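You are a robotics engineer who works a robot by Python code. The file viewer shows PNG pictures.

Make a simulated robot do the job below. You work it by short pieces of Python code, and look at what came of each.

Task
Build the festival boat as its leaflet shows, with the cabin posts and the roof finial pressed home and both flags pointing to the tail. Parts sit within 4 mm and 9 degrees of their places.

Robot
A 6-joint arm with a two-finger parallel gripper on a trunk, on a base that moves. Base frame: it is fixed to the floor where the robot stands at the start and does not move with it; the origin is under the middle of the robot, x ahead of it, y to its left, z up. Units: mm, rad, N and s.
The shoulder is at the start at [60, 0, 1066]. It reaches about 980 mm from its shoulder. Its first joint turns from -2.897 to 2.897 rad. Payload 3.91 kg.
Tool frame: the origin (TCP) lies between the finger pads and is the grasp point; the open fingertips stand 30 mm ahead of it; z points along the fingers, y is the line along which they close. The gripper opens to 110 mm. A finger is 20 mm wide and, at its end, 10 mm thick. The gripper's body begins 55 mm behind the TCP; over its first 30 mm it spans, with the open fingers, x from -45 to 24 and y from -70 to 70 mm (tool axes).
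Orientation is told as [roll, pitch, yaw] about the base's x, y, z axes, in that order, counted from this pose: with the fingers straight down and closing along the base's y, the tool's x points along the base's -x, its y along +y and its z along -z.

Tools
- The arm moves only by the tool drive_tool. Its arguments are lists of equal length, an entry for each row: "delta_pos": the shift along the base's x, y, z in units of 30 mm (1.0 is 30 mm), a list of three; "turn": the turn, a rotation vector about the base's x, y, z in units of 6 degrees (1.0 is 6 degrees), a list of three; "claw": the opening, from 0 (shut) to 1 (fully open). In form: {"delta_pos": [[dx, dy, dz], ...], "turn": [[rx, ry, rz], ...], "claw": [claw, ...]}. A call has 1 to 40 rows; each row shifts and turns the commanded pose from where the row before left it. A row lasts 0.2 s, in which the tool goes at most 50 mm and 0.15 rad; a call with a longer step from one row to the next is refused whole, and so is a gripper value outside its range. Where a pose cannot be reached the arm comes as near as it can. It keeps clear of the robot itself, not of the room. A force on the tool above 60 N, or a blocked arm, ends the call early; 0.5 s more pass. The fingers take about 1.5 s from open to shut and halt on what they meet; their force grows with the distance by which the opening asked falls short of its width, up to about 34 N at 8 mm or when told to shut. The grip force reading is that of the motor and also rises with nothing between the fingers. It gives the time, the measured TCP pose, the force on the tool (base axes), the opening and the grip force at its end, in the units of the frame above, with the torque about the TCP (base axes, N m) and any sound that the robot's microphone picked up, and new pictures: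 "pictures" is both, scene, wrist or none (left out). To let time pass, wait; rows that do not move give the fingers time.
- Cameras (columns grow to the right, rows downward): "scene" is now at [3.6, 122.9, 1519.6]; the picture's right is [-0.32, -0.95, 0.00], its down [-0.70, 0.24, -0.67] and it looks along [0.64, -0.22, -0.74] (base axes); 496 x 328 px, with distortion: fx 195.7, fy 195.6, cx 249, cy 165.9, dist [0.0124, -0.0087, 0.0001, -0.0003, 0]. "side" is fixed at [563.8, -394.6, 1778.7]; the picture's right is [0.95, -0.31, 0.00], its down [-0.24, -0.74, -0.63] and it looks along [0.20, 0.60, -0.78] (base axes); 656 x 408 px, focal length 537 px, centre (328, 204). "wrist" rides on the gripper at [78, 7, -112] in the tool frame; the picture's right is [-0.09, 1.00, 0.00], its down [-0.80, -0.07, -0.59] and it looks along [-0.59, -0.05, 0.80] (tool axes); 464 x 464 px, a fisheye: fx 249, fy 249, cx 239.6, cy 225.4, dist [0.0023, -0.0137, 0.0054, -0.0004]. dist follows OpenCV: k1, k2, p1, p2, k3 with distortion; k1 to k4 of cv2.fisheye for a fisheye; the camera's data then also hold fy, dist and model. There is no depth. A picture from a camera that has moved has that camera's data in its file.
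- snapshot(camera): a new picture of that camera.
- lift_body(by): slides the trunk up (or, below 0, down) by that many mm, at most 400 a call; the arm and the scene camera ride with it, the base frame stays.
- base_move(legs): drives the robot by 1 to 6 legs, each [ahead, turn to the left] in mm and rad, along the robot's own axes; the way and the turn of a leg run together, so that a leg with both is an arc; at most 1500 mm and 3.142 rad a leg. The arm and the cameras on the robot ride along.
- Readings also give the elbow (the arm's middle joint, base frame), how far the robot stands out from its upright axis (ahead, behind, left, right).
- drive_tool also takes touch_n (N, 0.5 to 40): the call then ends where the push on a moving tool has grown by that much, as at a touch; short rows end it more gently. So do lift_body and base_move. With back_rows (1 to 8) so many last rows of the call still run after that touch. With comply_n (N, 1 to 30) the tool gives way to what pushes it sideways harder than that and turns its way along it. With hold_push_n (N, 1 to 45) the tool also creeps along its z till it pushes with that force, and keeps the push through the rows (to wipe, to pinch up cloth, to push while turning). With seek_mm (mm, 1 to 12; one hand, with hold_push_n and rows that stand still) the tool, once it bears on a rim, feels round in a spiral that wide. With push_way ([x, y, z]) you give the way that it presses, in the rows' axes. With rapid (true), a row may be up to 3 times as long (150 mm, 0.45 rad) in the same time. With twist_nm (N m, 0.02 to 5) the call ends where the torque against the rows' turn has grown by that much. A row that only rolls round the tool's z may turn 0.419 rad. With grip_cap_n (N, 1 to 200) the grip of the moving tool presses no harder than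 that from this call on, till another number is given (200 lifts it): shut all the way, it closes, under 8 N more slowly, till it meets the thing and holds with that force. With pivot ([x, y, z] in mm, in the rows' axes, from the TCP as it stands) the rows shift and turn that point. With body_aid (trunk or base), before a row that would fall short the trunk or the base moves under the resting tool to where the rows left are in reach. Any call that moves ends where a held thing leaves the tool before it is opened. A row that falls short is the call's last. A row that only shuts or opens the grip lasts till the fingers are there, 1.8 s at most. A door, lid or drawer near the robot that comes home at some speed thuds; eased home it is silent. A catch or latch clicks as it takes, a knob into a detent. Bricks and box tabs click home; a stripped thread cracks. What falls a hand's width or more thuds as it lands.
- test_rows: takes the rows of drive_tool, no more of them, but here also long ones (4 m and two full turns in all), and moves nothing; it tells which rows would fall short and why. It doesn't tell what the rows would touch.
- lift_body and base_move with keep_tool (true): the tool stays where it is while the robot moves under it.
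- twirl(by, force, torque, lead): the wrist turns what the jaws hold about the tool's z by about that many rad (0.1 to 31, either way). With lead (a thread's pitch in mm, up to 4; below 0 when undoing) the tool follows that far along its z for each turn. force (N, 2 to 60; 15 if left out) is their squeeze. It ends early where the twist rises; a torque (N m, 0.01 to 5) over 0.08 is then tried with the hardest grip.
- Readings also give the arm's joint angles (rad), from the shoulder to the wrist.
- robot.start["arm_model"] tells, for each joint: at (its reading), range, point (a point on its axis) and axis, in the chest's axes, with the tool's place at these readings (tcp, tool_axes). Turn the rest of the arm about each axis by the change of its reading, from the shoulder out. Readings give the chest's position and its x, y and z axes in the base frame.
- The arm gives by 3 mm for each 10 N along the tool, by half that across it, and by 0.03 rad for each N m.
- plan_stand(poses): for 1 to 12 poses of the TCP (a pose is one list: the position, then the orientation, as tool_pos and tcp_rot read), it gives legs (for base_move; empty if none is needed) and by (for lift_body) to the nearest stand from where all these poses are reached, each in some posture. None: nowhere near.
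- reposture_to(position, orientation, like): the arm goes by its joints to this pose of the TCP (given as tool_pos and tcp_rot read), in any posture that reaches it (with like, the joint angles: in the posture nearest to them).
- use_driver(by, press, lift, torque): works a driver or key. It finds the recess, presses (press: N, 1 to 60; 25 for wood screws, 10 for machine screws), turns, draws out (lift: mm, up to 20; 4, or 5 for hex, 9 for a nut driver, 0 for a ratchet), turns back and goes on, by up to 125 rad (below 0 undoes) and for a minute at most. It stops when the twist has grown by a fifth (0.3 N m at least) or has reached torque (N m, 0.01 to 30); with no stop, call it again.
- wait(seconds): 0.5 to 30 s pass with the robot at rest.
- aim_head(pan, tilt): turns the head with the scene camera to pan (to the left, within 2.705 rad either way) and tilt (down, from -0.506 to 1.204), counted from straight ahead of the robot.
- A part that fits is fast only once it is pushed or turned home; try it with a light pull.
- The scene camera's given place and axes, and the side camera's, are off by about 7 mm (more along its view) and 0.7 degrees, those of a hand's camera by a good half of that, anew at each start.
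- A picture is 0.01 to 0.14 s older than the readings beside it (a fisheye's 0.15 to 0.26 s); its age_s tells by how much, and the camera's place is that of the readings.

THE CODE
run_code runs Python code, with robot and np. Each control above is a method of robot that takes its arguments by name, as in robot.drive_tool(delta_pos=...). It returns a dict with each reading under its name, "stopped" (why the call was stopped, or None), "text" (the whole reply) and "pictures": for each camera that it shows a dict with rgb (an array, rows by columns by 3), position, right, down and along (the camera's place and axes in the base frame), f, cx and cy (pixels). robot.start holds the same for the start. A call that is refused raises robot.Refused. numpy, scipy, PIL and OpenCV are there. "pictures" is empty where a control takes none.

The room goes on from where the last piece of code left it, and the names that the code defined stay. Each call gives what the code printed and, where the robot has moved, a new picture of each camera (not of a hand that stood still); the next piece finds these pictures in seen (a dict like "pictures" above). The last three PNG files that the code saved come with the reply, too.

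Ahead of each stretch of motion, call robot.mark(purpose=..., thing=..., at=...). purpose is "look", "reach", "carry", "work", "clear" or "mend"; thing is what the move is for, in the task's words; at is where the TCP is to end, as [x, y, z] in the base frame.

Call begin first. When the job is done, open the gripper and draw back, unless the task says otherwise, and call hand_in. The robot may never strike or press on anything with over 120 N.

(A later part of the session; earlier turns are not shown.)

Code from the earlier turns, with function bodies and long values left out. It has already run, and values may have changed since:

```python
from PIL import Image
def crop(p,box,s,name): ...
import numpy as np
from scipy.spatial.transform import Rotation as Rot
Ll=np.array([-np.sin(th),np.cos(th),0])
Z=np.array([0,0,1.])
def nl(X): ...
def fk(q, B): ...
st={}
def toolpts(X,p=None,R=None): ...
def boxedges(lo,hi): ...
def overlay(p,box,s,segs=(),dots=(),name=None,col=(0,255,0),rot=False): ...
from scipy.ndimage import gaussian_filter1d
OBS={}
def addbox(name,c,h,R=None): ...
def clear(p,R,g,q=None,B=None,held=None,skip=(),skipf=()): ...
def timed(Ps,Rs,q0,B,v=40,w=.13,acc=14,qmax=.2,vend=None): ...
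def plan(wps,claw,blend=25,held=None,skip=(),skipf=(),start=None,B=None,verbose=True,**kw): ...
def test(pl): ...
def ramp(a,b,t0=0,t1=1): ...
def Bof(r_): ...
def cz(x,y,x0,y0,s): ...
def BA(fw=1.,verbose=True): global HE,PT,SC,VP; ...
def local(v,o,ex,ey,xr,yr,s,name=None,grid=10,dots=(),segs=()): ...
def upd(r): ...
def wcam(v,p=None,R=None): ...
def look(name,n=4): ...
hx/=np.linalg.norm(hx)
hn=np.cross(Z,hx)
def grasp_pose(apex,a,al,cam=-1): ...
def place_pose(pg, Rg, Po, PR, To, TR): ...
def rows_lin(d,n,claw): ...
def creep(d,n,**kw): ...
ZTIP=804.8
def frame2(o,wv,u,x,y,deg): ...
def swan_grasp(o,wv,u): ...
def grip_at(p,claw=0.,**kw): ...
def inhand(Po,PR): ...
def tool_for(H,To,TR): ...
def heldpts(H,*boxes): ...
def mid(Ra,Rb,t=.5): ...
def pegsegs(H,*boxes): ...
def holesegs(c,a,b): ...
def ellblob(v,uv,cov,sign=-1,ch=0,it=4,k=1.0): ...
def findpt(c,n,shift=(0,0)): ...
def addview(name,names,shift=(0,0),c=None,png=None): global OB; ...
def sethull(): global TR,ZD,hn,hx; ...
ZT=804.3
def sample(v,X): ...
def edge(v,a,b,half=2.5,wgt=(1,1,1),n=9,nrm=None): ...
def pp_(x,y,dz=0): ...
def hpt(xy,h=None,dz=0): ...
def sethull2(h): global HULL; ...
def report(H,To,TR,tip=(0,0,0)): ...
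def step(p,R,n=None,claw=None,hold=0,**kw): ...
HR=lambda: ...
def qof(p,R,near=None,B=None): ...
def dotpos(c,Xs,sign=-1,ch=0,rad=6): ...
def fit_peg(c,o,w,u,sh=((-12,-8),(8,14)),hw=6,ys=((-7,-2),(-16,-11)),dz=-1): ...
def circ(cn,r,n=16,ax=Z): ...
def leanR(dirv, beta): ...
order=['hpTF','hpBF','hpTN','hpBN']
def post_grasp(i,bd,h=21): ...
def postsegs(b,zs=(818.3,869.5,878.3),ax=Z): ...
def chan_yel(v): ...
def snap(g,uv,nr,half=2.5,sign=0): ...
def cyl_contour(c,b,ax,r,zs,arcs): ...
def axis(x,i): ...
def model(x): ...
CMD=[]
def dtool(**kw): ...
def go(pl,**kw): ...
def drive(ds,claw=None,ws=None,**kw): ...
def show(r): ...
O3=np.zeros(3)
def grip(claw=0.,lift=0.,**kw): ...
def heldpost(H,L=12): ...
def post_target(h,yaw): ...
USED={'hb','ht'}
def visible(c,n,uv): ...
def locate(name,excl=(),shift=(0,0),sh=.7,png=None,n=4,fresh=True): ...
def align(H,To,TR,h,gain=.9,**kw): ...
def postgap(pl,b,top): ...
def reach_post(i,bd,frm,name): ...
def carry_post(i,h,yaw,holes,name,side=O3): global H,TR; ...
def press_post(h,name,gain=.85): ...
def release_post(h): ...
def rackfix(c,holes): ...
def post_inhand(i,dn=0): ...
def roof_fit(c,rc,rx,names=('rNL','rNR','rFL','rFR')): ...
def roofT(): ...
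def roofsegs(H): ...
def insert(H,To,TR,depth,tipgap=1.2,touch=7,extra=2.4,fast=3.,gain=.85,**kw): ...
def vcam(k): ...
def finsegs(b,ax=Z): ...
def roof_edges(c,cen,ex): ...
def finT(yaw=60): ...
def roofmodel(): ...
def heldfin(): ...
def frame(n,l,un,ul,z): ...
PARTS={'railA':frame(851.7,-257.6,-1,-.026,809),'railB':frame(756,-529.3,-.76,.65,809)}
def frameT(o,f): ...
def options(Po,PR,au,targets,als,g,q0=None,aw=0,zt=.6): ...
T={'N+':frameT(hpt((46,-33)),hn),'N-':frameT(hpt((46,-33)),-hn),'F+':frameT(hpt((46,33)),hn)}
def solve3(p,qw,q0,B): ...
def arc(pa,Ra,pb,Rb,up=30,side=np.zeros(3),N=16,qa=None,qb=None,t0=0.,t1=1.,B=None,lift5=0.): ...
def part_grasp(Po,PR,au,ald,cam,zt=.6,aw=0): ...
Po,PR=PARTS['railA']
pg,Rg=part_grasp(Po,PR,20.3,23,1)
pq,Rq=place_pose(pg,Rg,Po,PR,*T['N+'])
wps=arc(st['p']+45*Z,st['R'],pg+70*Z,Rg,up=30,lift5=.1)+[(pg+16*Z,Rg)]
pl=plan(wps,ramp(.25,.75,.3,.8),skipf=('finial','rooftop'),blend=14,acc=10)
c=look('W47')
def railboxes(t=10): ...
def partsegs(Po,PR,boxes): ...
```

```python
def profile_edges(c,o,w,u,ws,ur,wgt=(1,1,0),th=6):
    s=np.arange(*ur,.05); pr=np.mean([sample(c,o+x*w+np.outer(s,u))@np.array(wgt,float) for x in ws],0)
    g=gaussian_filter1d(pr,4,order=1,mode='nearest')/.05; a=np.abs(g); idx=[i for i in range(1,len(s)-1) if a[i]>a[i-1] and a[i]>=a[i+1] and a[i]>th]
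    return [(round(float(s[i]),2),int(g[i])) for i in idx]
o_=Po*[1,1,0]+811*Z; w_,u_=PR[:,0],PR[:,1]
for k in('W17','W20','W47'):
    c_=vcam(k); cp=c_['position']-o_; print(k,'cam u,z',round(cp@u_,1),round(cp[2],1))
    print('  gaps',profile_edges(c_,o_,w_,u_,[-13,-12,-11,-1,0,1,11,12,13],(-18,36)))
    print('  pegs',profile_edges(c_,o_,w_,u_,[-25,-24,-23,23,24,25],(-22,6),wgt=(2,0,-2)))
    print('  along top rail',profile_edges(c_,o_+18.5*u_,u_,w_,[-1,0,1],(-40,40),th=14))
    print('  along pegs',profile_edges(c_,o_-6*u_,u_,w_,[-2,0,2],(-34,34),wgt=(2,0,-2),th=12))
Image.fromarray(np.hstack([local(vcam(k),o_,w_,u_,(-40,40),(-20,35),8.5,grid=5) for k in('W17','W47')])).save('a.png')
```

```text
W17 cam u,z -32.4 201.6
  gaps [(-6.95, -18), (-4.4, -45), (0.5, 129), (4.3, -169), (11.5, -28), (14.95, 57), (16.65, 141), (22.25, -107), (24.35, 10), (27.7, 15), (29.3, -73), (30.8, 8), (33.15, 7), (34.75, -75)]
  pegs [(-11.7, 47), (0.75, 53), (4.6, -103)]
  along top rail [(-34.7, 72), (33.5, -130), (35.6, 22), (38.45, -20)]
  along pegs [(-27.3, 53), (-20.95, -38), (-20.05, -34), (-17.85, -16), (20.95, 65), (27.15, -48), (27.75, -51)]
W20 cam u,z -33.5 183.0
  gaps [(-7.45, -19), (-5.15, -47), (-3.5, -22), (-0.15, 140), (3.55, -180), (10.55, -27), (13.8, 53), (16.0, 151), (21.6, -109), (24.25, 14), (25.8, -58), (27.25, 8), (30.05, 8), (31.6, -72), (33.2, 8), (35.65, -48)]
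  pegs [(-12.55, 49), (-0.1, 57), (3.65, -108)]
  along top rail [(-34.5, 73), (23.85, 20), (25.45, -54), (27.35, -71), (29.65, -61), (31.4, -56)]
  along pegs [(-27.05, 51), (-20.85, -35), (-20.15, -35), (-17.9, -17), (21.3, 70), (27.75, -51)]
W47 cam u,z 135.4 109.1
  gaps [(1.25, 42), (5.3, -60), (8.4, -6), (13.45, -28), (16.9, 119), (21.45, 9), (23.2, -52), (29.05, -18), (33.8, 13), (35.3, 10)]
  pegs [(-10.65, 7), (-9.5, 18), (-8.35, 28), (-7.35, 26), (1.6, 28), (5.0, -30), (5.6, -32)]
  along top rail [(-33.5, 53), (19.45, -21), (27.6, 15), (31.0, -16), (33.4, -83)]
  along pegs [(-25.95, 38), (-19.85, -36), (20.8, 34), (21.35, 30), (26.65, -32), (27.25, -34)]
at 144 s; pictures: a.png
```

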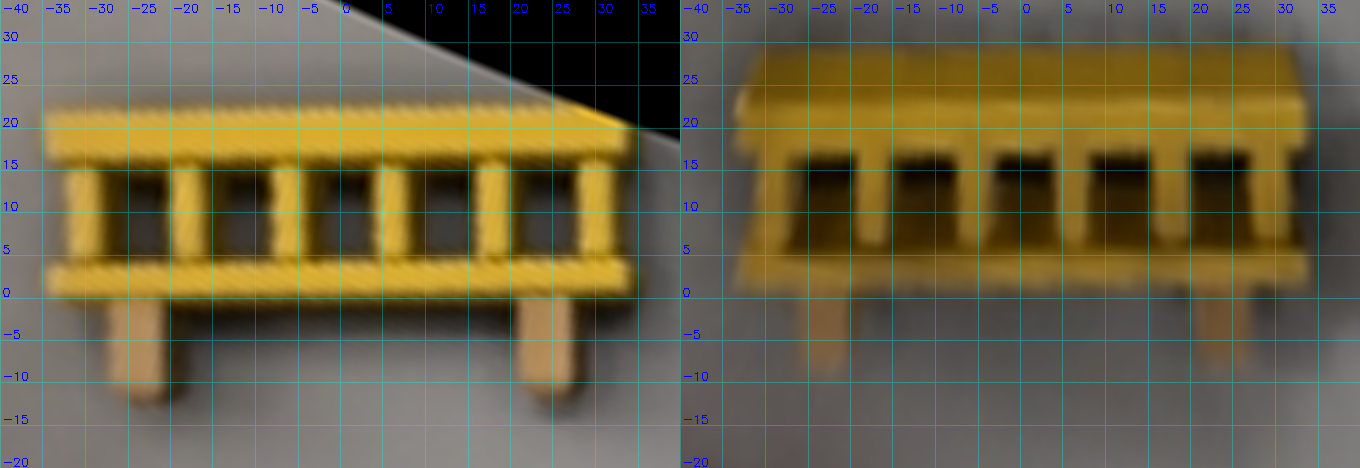

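```python
FW=10.; ZTIP=ZT
def railboxes(t=6): return [((-34,0,-t/2),(34,4,t/2)),((-34,16.2,-t/2),(34,22,t/2)),((-27,-12,-3),(-21,0,3)),((21,-12,-3),(27,0,3))]
def corner_z(): return min(toolpts([[sx*FW,sy*(st['open']/2+k),30] for sx in(-1,1) for sy in(-1,1) for k in(1,)])[:,2])
def touch_down(pg,Rg,claw=None,over=2.,gain=.8,touch=4):
    d=pg-st['p']; w=Rot.from_matrix(Rg@st['R'].T).as_rotvec(); lat=d*[1,1,0]*gain; h=-d[2]-2.5; n=max(2,int(np.ceil(h/4.5)))
    ds=[(lat-h*Z)/n]*n; k=int(np.ceil((2.5+over)/.8)); ds+=[-(2.5+over)/k*Z]*k
    r=drive(ds,claw,ws=[w/n]*n+[O3]*k,touch_n=touch,pictures='wrist'); print('   vs plan',nl(st['p']-pg)[0],'corner z %.2f'%corner_z()); return r
Po=Po*[1,1,0]+(ZT+3)*Z+.2*PR[:,0]+.2*PR[:,1]; pg,Rg=part_grasp(Po,PR,21,23,1,zt=0)
r=touch_down(pg,Rg); c48=look('W48')
im1=overlay(c48,(160,150,320,240),9,partsegs(Po,PR,railboxes())); Image.fromarray(im1).save('a.png')
```

```text
stop: stopped in row 10: the force on the tool changed by as much  | t 146.6 nl [ 827.25 -257.75  835.99] F(nlz) [-0.19 -0.24  1.  ] M [-0.03, -0.03, -0.02] open 82.0 grip 0.0 q [-0.24  0.79  1.79 -0.43  0.18  0.6 ]
   vs plan [-0.74  0.27  0.17] corner z 804.46
at 147 s; pictures: scene, wrist, side, a.png
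```

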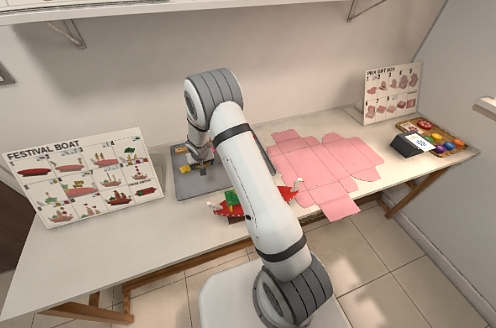

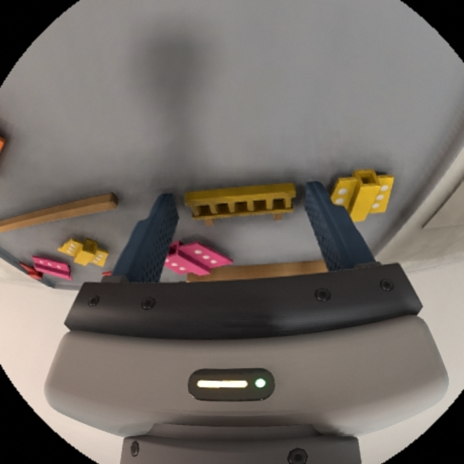

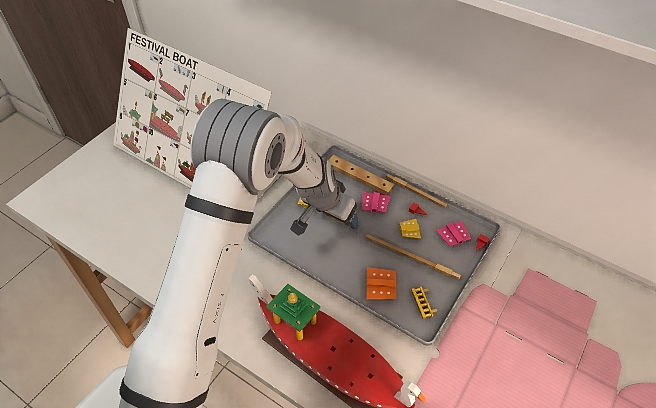

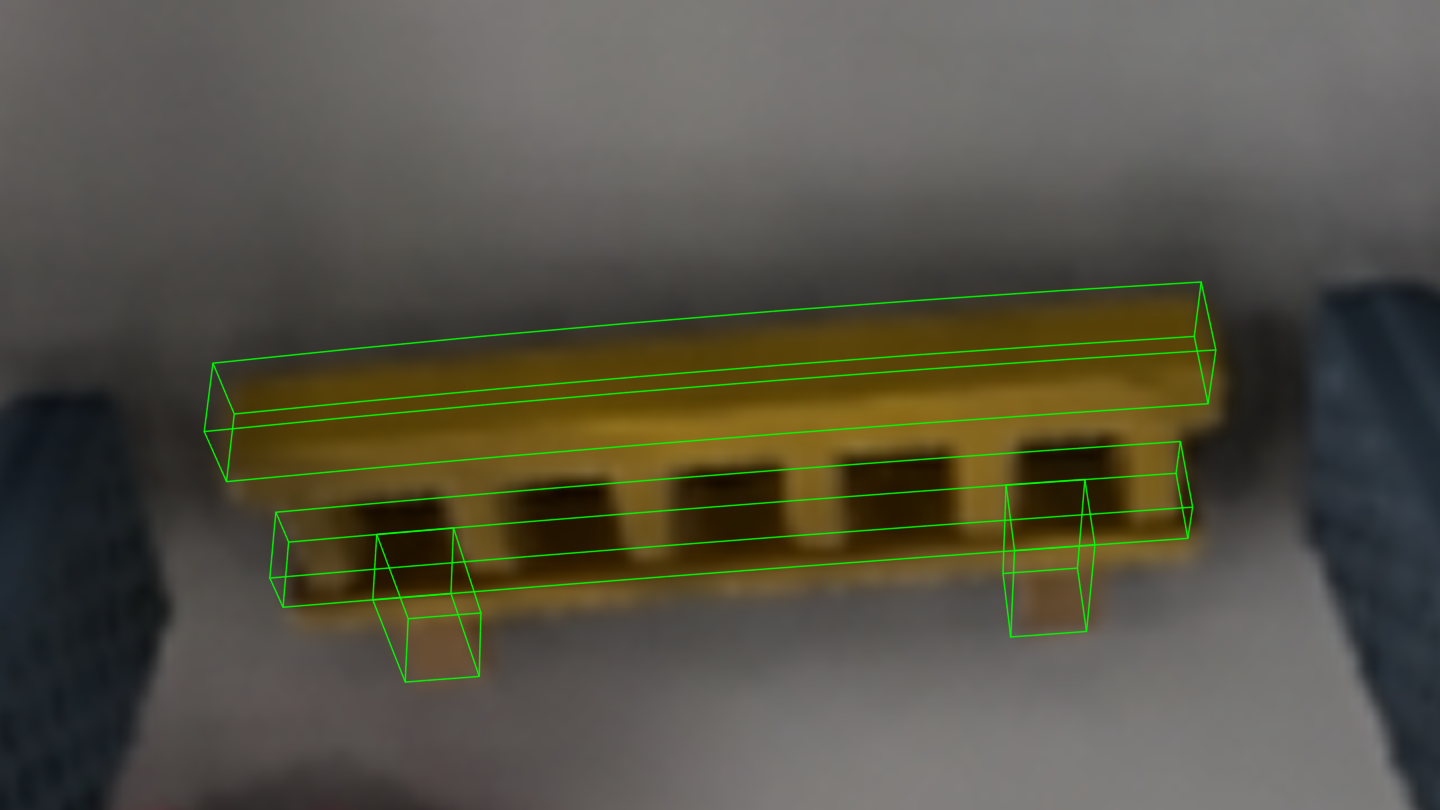

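```python
r=drive([-1.8*PR[:,1]+.5*Z,O3,O3],[.75,0,0],pictures='wrist'); c49=look('W49'); print('corner z %.2f'%corner_z())
def rail_fit(c,Po,PR):
    o_=Po+3*Z; w_,u_=PR[:,0],PR[:,1]
    print('  gaps L',profile_edges(c,o_,w_,u_,[-25,-24,-23,-13,-12,-11],(-8,34),th=12)); print('  gaps R',profile_edges(c,o_,w_,u_,[11,12,13,23,24,25],(-8,34),th=12))
    print('  pegs',profile_edges(c,o_-5*u_,u_,w_,[-2,0,2],(-34,34),wgt=(2,0,-2),th=12)); print('  bars',profile_edges(c,o_+12*u_,u_,w_,[-1,0,1],(-36,36),th=25))
rail_fit(c49,Po,PR)
overlay(c49,(160,150,320,240),9,partsegs(Po,PR,railboxes()),name='a.png');
```

```text
stop:  | t 147.6 nl [ 828.82 -257.8   836.06] F(nlz) [-0.53  0.29  1.3 ] M [0.04, 0.01, -0.01] open 67.2 grip 34.0 q [-0.24  0.79  1.79 -0.46  0.18  0.62]
    mean force: [-0.06, -0.08, 0.75]
corner z 804.44
  gaps L [(-2.15, 27), (1.1, -57), (11.5, -16), (13.95, 98), (20.6, -31), (28.05, -37)]
  gaps R [(-2.25, 28), (2.25, -53), (12.05, -20), (14.0, 88), (21.0, -37), (28.15, -19)]
  pegs [(-26.8, 34), (-19.7, -39), (20.8, 36), (27.05, -37), (27.5, -36)]
  bars [(-33.6, 49), (-26.15, -63), (-20.2, 81), (-16.4, -51), (-14.85, -58), (-8.1, 89), (-3.3, -100), (3.95, 111), (8.05, -95), (15.5, 141), (17.1, -38), (20.0, -133), (27.2, 116), (32.15, -87), (33.8, 39)]
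at 148 s; pictures: scene, wrist, side, a.png
```

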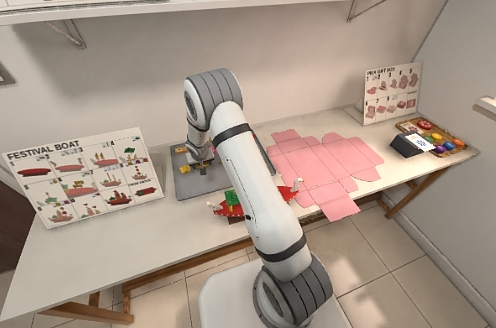

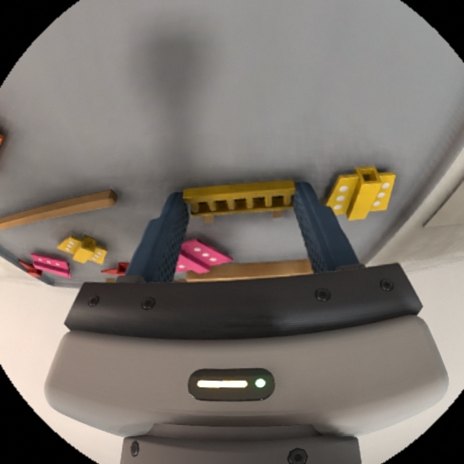

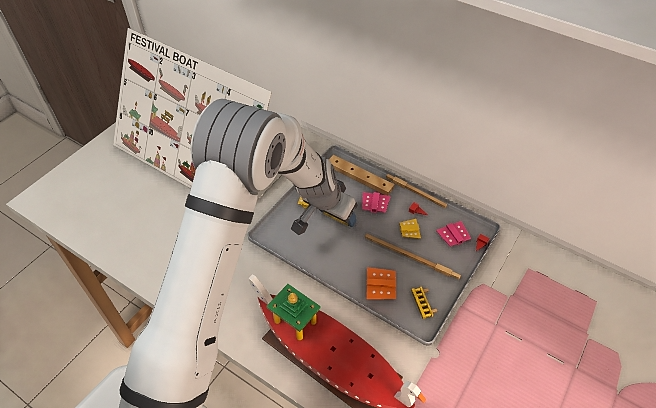

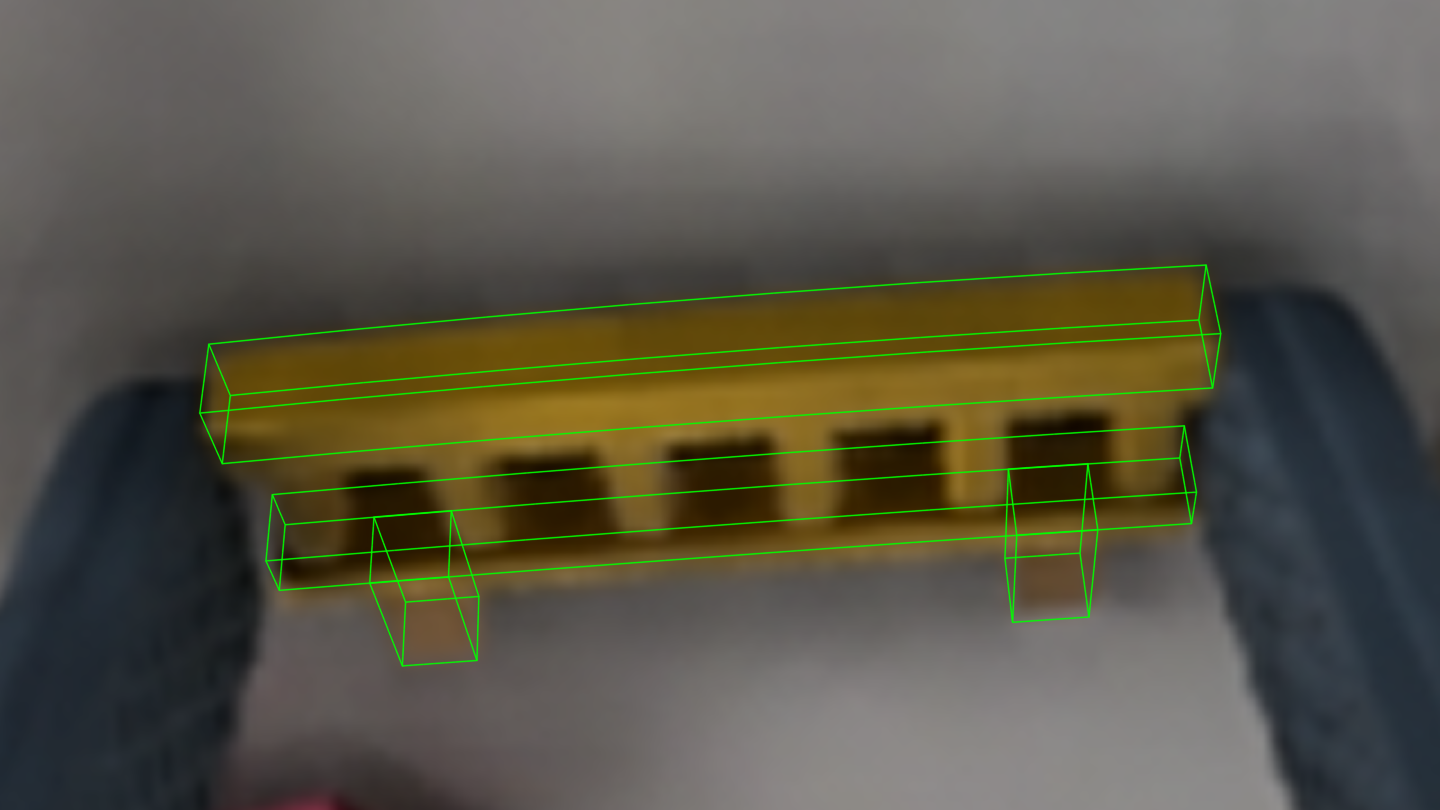

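```python
H=inhand(Po*[1,1,0]+(ZT+3.4)*Z-1.7*PR[:,1]+.1*PR[:,0],PR); HP=heldpts(H,*railboxes(7)); OBS.pop('railA',None)
To,TR=frameT(hpt((46,-33)),hn); pq,Rq=tool_for(H,To,TR)
pl=plan(arc(st['p']+45*Z,st['R'],pq+60*Z,Rq,up=35,side=-35*Ll)+[(pq+17*Z,Rq)],0,held=HP,skipf=('table',),blend=16,acc=10); print(pl['clear'][:6]); test(pl)
assert pl['clear'][0][0]>4 and pl['margin']>.05
robot.mark(purpose='carry',thing='railing 1',at=pq.tolist())
r=go(pl); c=locate('W50',excl=('hrTN','hrBN'),png='b.png'); To,TR=frameT(hpt((46,-33)),hn); report(H,To,TR,(0,-12,0))
overlay(c,(160,150,320,260),9,pegsegs(H,*railboxes(7))+holesegs(PT['hrTN'],3.3,3.3)+holesegs(PT['hrBN'],3.3,3.3),name='a.png');
```

```text
rows 20 joint margin 0.36 min|q5| 0.18 q end [ 0.2   0.88  1.83 -0.14  1.59 -0.07] clear [(5.0, ('held', 'hull'), 20), (21.2, ('fing', 'hull'), 20), (23.4, ('fing', 'cabin'), 12), (25.5, ('body', 'hull'), 20)]
[(5.0, ('held', 'hull'), 20), (21.2, ('fing', 'hull'), 20), (23.4, ('fing', 'cabin'), 12), (25.5, ('body', 'hull'), 20), (32.7, ('held', 'cabin'), 12), (33.3, ('body', 'cabin'), 20)]
every row is in reach
stop:  | t 152.1 nl [ 542.78 -477.11  891.05] F(nlz) [0.4  0.19 0.  ] M [0.04, 0.01, -0.01] open 67.2 grip 33.9 q [ 0.2   0.88  1.83 -0.14  1.59 -0.07]
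   off target nlz [-0.17  0.39  0.04] deg 0.35
locate: no holes seen
tip - target (along, across, up): -0.58 -0.22 5.24  tilt deg about (along, across, up): -0.26 0.10 -0.16
at 152 s; pictures: scene, wrist, side, a.png
```

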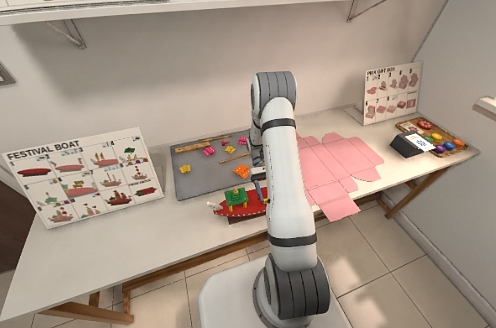

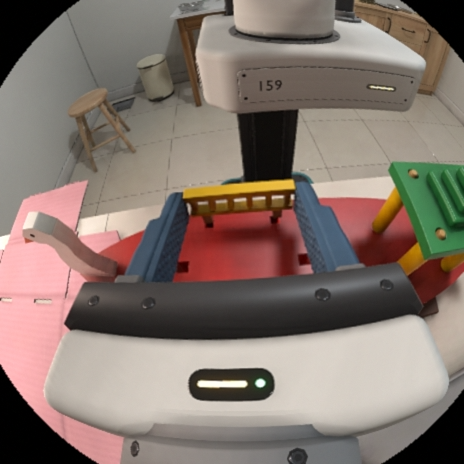

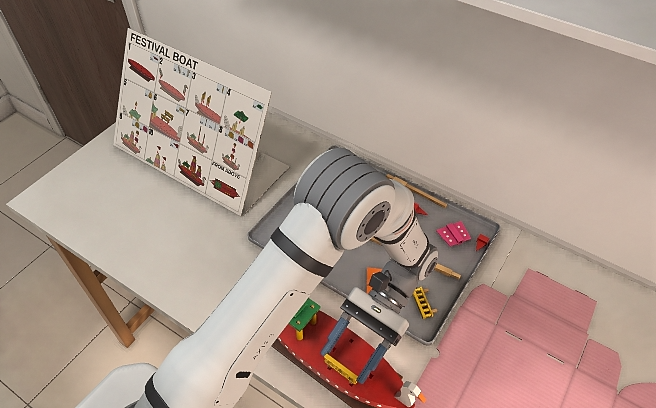

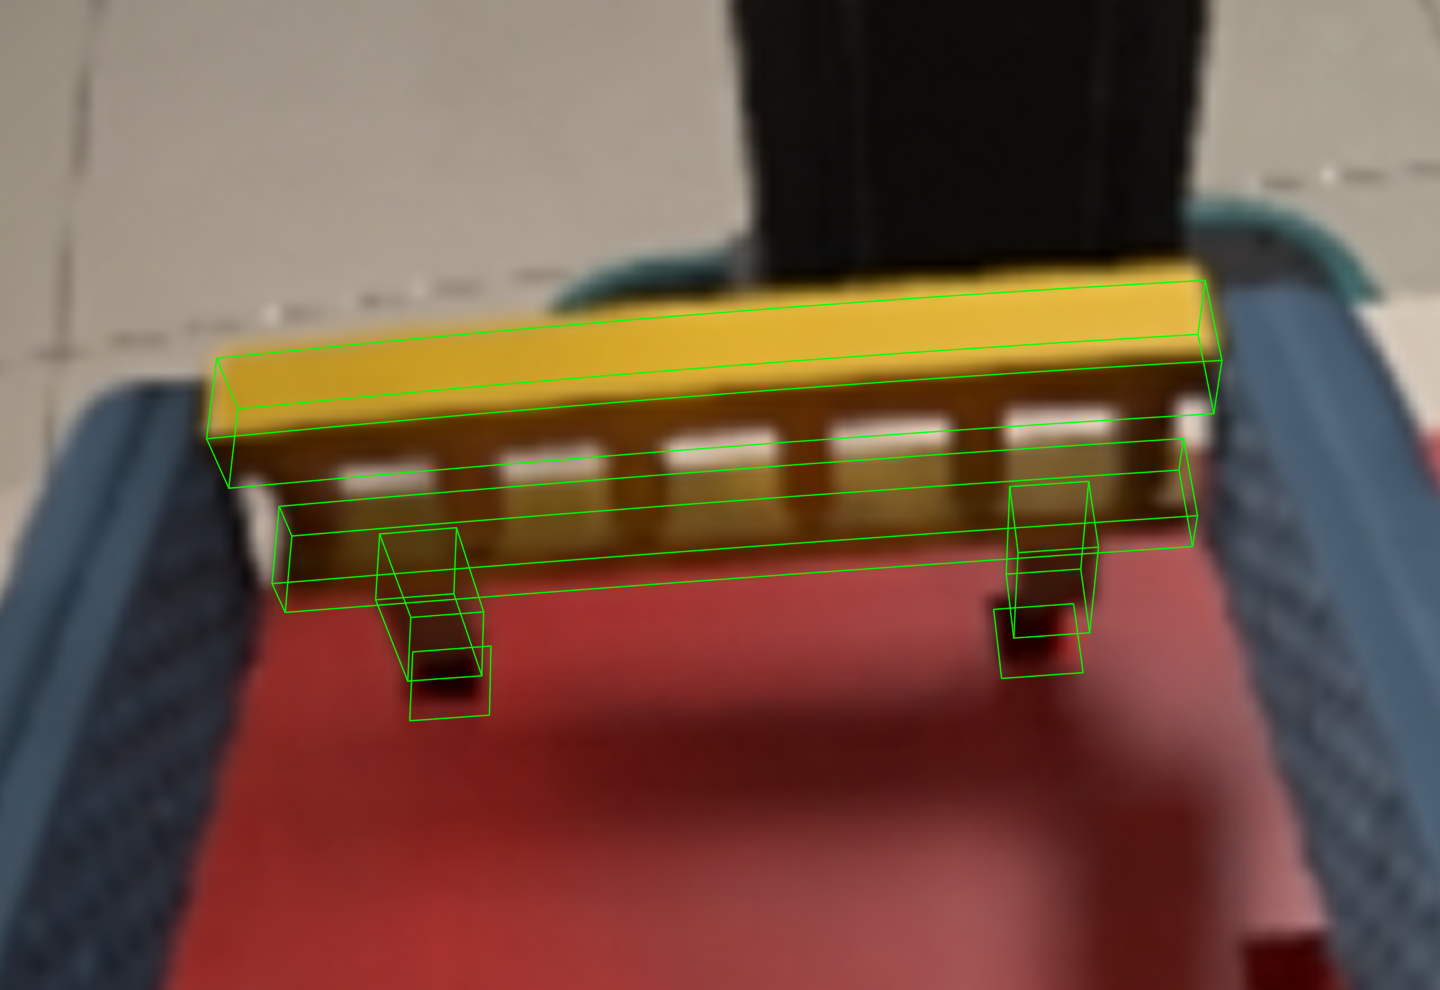

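```python
def hullsegs():
    sg=[]
    for k in('hm1','hm2'): sg+=holesegs(PT[k],4.5,4.5)
    for k in('hrTN','hrBN','hrTF','hrBF'): sg+=holesegs(PT[k],3.3,3.3)
    for k in order: sg+=circ(PT[k]+62*Z,2.4)+circ(PT[k],6)
    return sg+roofmodel()
im1=overlay(c,(165,205,325,285),9,hullsegs()); im2=overlay(c,(360,150,464,280),6.5,hullsegs())
Image.fromarray(im1).save('a.png'); Image.fromarray(im2).save('b.png')
overlay(c,(165,205,325,285),9,name='c.png');
```

```text
at 152 s; pictures: a.png, b.png, c.png
```

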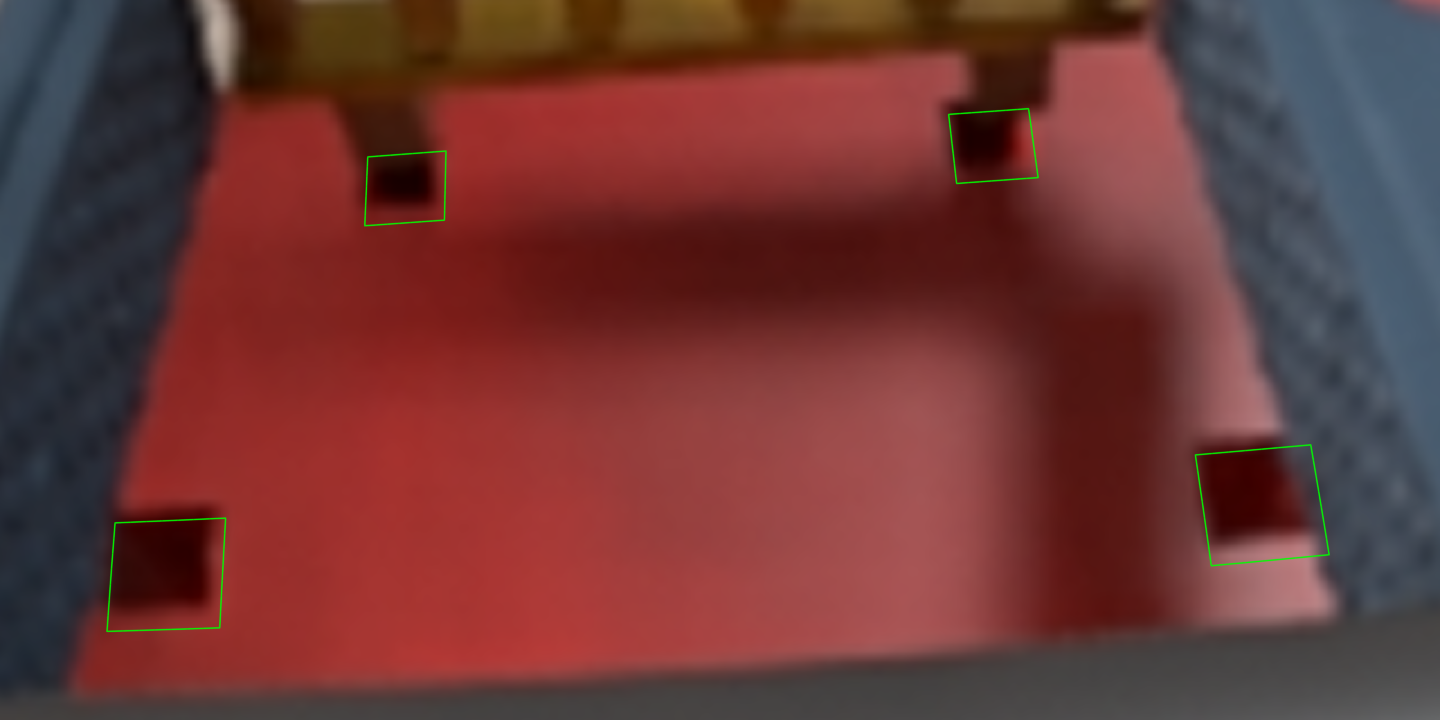

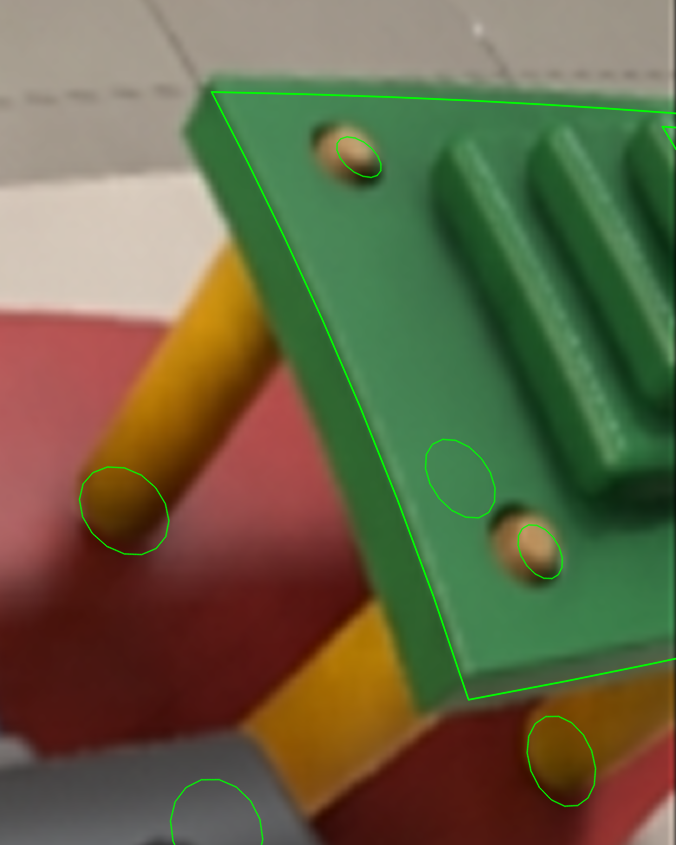

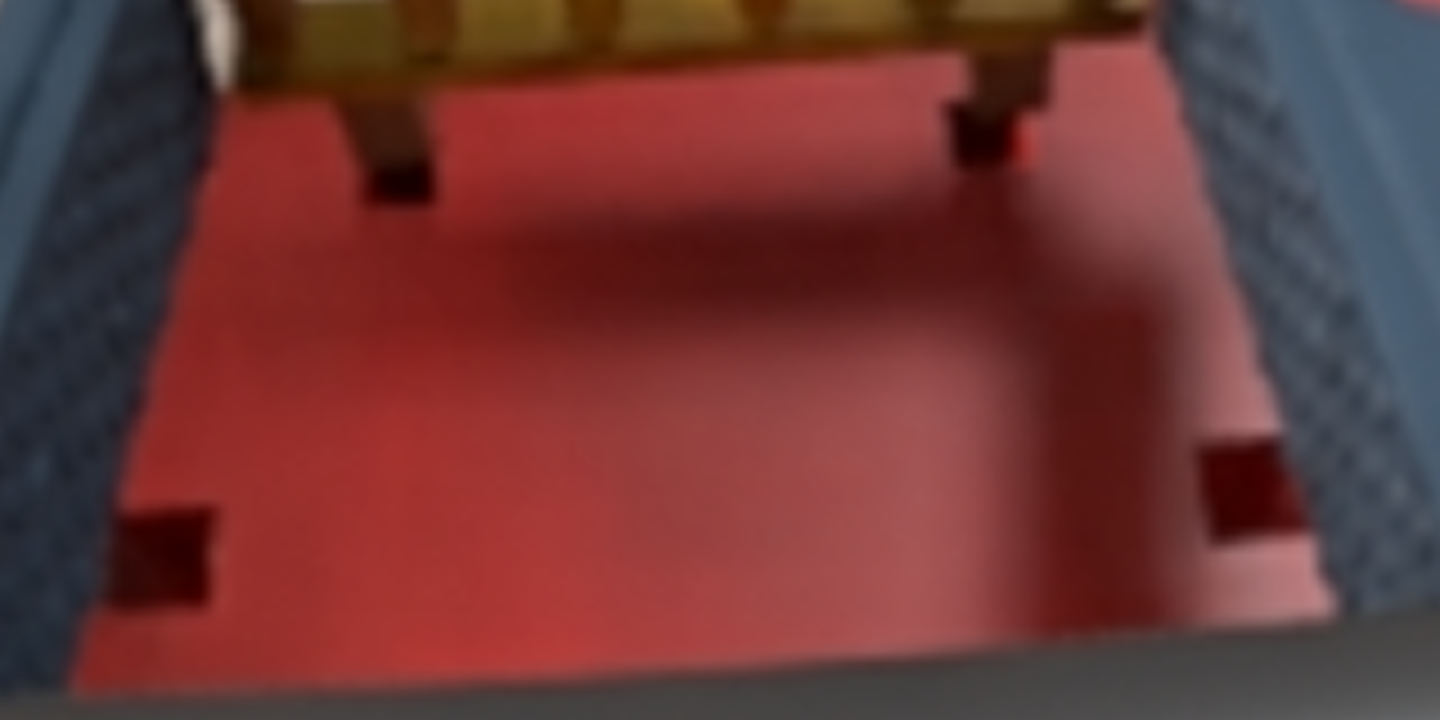

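```python
import inspect
To=To+0.4*hx-1.1*hn
report(H,To,TR,(0,-12,0))
r=insert(H,To,TR,12+1.0)
print(r['text'])
```

```text
tip - target (along, across, up): -0.98 0.88 5.24  tilt deg about (along, across, up): -0.26 0.10 -0.16
stop: stopped in row 14: the force on the tool changed by as much  | t 155.7 nl [ 542.08 -477.48  872.48] F(nlz) [-0.1  0.2  1.2] M [-0.08, 0.02, 0.01] open 67.2 grip 33.9 q [ 0.2   0.92  1.82 -0.14  1.57 -0.06]
tip - target (along, across, up): -0.35 0.13 -1.40  tilt deg about (along, across, up): -0.25 -0.32 -0.25
time_s: 155.7
tool_pos: [721.4, -39.7, 872.6]
tcp_rot: [-0.01, 1.171, 0.593]
force: [-0.2, 0.1, 1.2]
moment: [-0.08, 0.02, 0.01]
opening: 67.2
gripper_force: 33.9
joint angles: [0.199, 0.92, 0.0, 1.822, -0.143, 1.567, -0.056]
elbow: [714.3, -11.7, 1277.3]
joints allow a turn about the tool's z of: [2.967, -2.793]
trunk travel left (down, up): [-491.0, 119.0]
robot x, y, heading: [363.0, -194.2, 0.643]
stands out: [623.0, 260.0, 263.0, 263.0]
chest position: [360.4, -194.9, 1065.9]
chest axes: [[0.7973, 0.6035, -0.0001], [-0.6035, 0.7973, 0.0], [0.0001, 0.0001, 1.0]]
head pan, tilt: [-0.326, 0.836]
stopped in row 14: the force on the tool changed by as much as was asked; the commanded pose now lies on the row's line, as far along as the tool got
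at 156 s; pictures: scene, wrist, side
```

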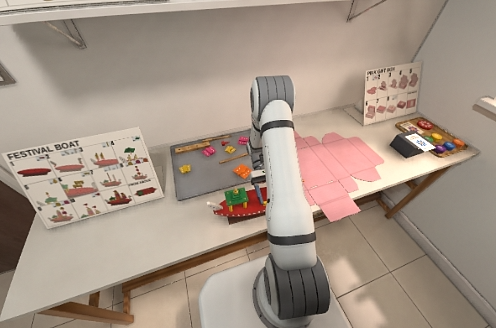

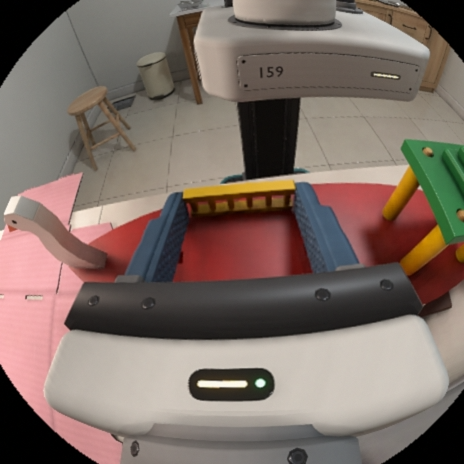

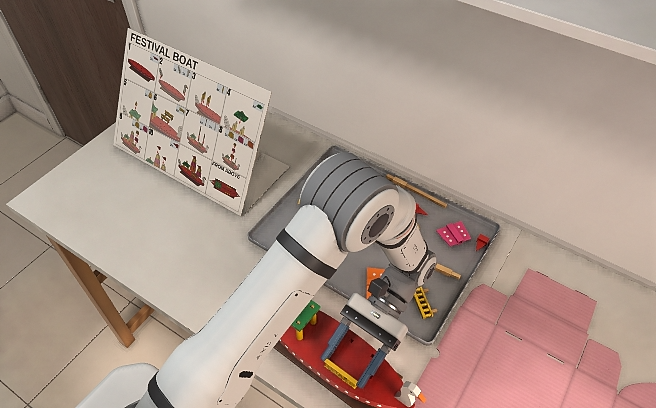

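```python
print(type(USED),USED)
try: USED|={'hrTN','hrBN'}
except Exception: USED+=['hrTN','hrBN']
addbox('rail1',hpt((46,-33))+11*Z,(34,3.5,11),np.c_[hx,hn,Z])
print(PARTS['railB'])
Po,PR=PARTS['railB'][:2]
print(nl(Po),PR)
pg,Rg=part_grasp(Po,PR,20.5,23,1,zt=0)
print(nl(pg),qof(pg,Rg))
T2=frameT(hpt((46,33)),hn)
options(Po,PR,20.5,{'far':T2},[23],82,zt=0)
print(OBS.keys())
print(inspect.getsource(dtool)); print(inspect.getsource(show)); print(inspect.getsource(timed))
```

```text
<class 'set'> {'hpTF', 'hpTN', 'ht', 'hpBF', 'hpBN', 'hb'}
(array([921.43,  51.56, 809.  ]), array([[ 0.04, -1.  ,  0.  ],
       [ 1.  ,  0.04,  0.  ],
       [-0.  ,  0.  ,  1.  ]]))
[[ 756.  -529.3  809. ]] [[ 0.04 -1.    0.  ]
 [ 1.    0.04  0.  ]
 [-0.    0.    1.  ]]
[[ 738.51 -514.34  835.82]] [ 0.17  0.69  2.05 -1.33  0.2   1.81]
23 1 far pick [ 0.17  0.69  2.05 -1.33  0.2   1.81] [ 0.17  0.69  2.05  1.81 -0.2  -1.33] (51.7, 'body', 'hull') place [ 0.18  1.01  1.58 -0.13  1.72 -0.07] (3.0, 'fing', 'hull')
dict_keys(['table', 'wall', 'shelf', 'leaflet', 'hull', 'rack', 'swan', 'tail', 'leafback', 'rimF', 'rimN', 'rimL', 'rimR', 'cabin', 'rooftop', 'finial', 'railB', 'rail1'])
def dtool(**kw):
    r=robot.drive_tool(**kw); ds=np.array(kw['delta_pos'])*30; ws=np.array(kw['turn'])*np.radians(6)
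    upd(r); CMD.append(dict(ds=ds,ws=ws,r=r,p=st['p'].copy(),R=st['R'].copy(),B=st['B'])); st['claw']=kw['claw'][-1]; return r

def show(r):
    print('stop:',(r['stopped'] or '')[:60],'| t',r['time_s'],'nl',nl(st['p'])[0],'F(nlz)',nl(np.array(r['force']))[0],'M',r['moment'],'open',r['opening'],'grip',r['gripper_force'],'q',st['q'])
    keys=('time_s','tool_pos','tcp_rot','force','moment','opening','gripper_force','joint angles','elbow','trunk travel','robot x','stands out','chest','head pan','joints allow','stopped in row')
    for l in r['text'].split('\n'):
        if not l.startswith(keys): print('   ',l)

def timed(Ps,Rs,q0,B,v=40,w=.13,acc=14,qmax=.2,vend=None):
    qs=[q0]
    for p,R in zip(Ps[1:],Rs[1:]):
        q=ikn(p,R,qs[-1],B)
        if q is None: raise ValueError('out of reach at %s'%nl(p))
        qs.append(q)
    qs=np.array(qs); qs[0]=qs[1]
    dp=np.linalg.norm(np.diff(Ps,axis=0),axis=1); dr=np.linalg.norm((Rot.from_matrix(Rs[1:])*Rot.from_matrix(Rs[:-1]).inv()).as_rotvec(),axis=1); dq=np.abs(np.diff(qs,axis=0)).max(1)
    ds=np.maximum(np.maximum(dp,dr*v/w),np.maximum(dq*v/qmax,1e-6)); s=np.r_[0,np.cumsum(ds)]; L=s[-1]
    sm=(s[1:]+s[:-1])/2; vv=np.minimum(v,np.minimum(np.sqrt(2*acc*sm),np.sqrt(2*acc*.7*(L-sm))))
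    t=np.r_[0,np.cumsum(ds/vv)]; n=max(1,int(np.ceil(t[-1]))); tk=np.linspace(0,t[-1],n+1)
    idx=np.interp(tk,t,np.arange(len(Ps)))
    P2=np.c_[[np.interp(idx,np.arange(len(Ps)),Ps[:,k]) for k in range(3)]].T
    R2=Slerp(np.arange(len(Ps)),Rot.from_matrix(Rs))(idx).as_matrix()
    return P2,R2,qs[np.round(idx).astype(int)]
at 156 s; pictures: none, as the robot has not moved
```

```python
p0,R0=st['p'].copy(),st['R'].copy()
pa=p0-12*R0[:,2]+28*Z
pb=pg+26*Z
wps=arc(pa,R0,pb,Rg,up=45)
pl=plan(wps,0.75,start=(p0,R0,st['q'],.75),skipf=('rail1','railB','hull','table'))
test(pl)
print(clear(pg,Rg,82,qof(pg,Rg),st['B'])[:5])
```

```text
rows 19 joint margin 0.39 min|q5| 0.22 q end [ 0.17  0.63  2.06 -1.1   0.22  1.58] clear [(19.0, ('body', 'hull'), 1), (19.9, ('fing', 'rimR'), 19), (32.4, ('body', 'cabin'), 1), (33.3, ('fing', 'cabin'), 2)]
every row is in reach
[(0.7, 'fing', 'table'), (3.3, 'fing', 'rimR'), (7.5, 'fing', 'railB'), (22.6, 'fing', 'rimN'), (51.7, 'body', 'hull')]
at 156 s; pictures: scene, wrist, side
```

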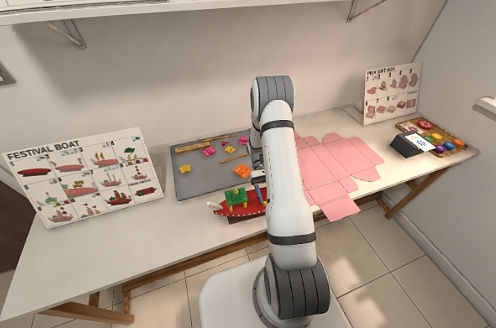

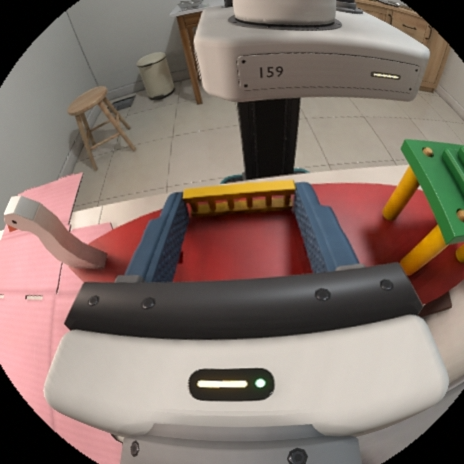

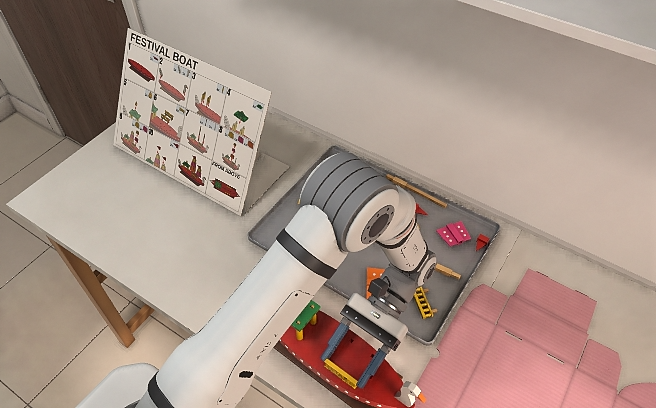

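```python
robot.mark(purpose='clear',thing='railing 1',at=pa.tolist())
r=drive([O3],[0.75],pictures='wrist')
c=look('W51'); crop(c,(120,120,380,330),3,'a.png')
robot.mark(purpose='reach',thing='railing 2',at=pg.tolist())
pl=plan(wps,0.75,skipf=('rail1','railB','hull','table'))
r=go(pl)
c=look('W52')
im=overlay(c,(100,60,380,340),3,partsegs(Po+[0,0,ZT+3.5-Po[2]],PR,railboxes(7)),name='b.png')
```

```text
stop:  | t 156.4 nl [ 531.09 -478.38  882.98] F(nlz) [ 0.5  -0.01  0.7 ] M [-0.03, 0.04, -0.02] open 82.0 grip 0.0 q [ 0.2   0.92  1.82 -0.14  1.57 -0.07]
    mean force: [-0.12, -0.39, 0.43]
rows 22 joint margin 0.18 min|q5| 0.22 q end [ 0.17  0.63  2.06 -1.1   0.22  1.58] clear [(-6.1, ('body', 'hull'), 1), (19.9, ('fing', 'rimR'), 22), (22.0, ('body', 'cabin'), 1), (27.9, ('neck', 'hull'), 1)]
stop:  | t 160.9 nl [ 742.82 -512.14  862.46] F(nlz) [-0.46  0.87  0.2 ] M [-0.03, -0.02, 0.01] open 82.0 grip 0.2 q [ 0.1   0.66  2.21 -2.39  0.53  3.02]
    out of reach, approached as far as the arm can: row 21 (row 21: joint 6 at its end (1 is at the shoulder); short by 10.0 mm and 0.07 rad)
   off target nlz [4.31 2.2  0.64] deg 16.96
at 161 s; pictures: scene, wrist, side, a.png, b.png
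```

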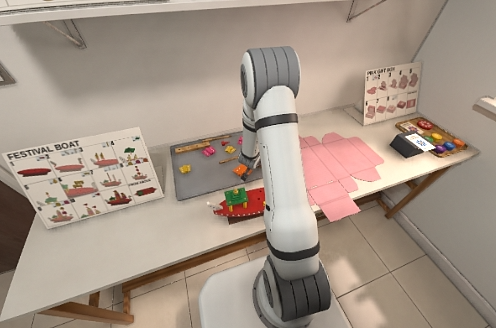

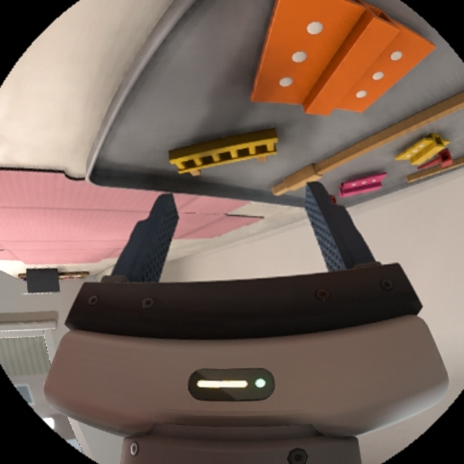

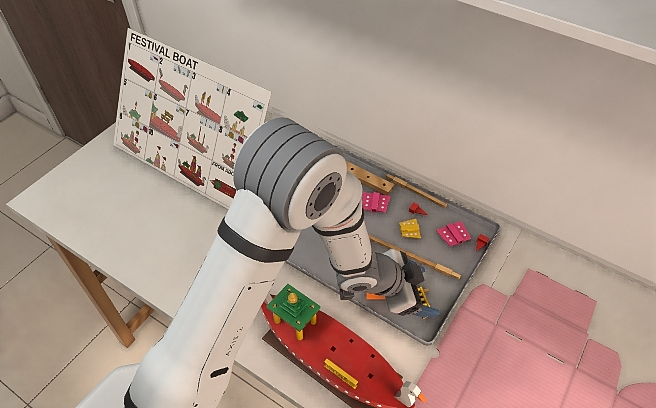

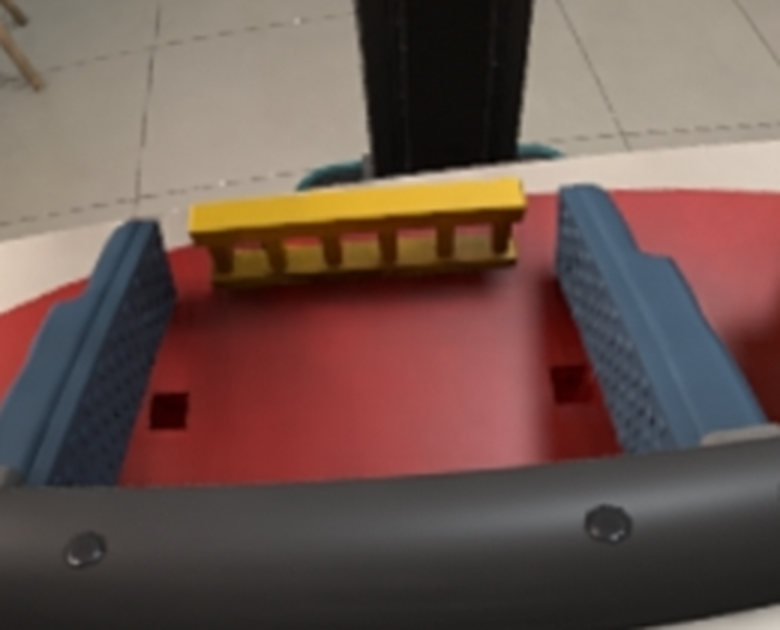

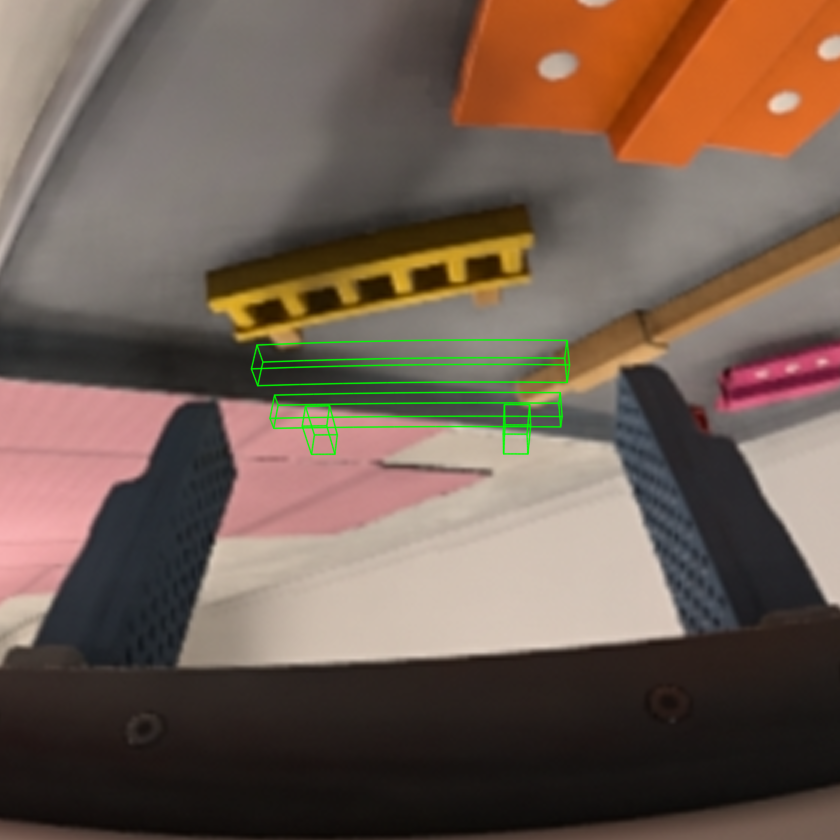

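```python
print(st['r']['text'])
print(CMD[-2]['r']['text'])
print(st['B'], fk(st['q'],st['B'])[0], st['p'])
```

```text
time_s: 160.9
tool_pos: [900.2, 56.3, 861.6]
tcp_rot: [0.14, -0.741, -0.193]
force: [-0.9, 0.4, 0.2]
moment: [-0.03, -0.02, 0.01]
opening: 82.0
gripper_force: 0.2
joint angles: [0.101, 0.661, 0.0, 2.206, -2.386, 0.534, 3.018]
elbow: [640.6, -19.4, 1359.2]
out of reach, approached as far as the arm can: row 21 (row 21: joint 6 at its end (1 is at the shoulder); short by 10.0 mm and 0.07 rad)
joints allow a turn about the tool's z of: [0.0, -5.934]
trunk travel left (down, up): [-491.0, 119.0]
robot x, y, heading: [363.0, -194.3, 0.643]
stands out: [638.0, 260.0, 263.0, 263.0]
chest position: [360.3, -194.9, 1065.9]
chest axes: [[0.7973, 0.6035, 0.0], [-0.6035, 0.7973, 0.0], [0.0, 0.0, 1.0]]
head pan, tilt: [-0.326, 0.836]
time_s: 156.4
tool_pos: [721.6, -39.7, 872.4]
tcp_rot: [0.01, 1.167, 0.616]
force: [0.4, 0.3, 0.7]
mean force: [-0.12, -0.39, 0.43]
moment: [-0.03, 0.04, -0.02]
opening: 82.0
gripper_force: 0.0
joint angles: [0.199, 0.918, 0.0, 1.822, -0.141, 1.566, -0.065]
elbow: [716.2, -10.4, 1280.2]
joints allow a turn about the tool's z of: [2.967, -2.793]
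trunk travel left (down, up): [-491.0, 119.0]
robot x, y, heading: [363.0, -194.2, 0.643]
stands out: [623.0, 260.0, 263.0, 263.0]
chest position: [360.5, -194.8, 1065.9]
chest axes: [[0.7973, 0.6035, -0.0002], [-0.6035, 0.7973, 0.0], [0.0001, 0.0001, 1.0]]
head pan, tilt: [-0.326, 0.836]
(np.float64(360.3696969696969), np.float64(-194.84393939393928), np.float64(0.6479358421658016), np.float64(1065.9151515151518)) [900.72  57.49 863.32] [894.51  57.17 848.23]
at 161 s; pictures: none, as the robot has not moved
```

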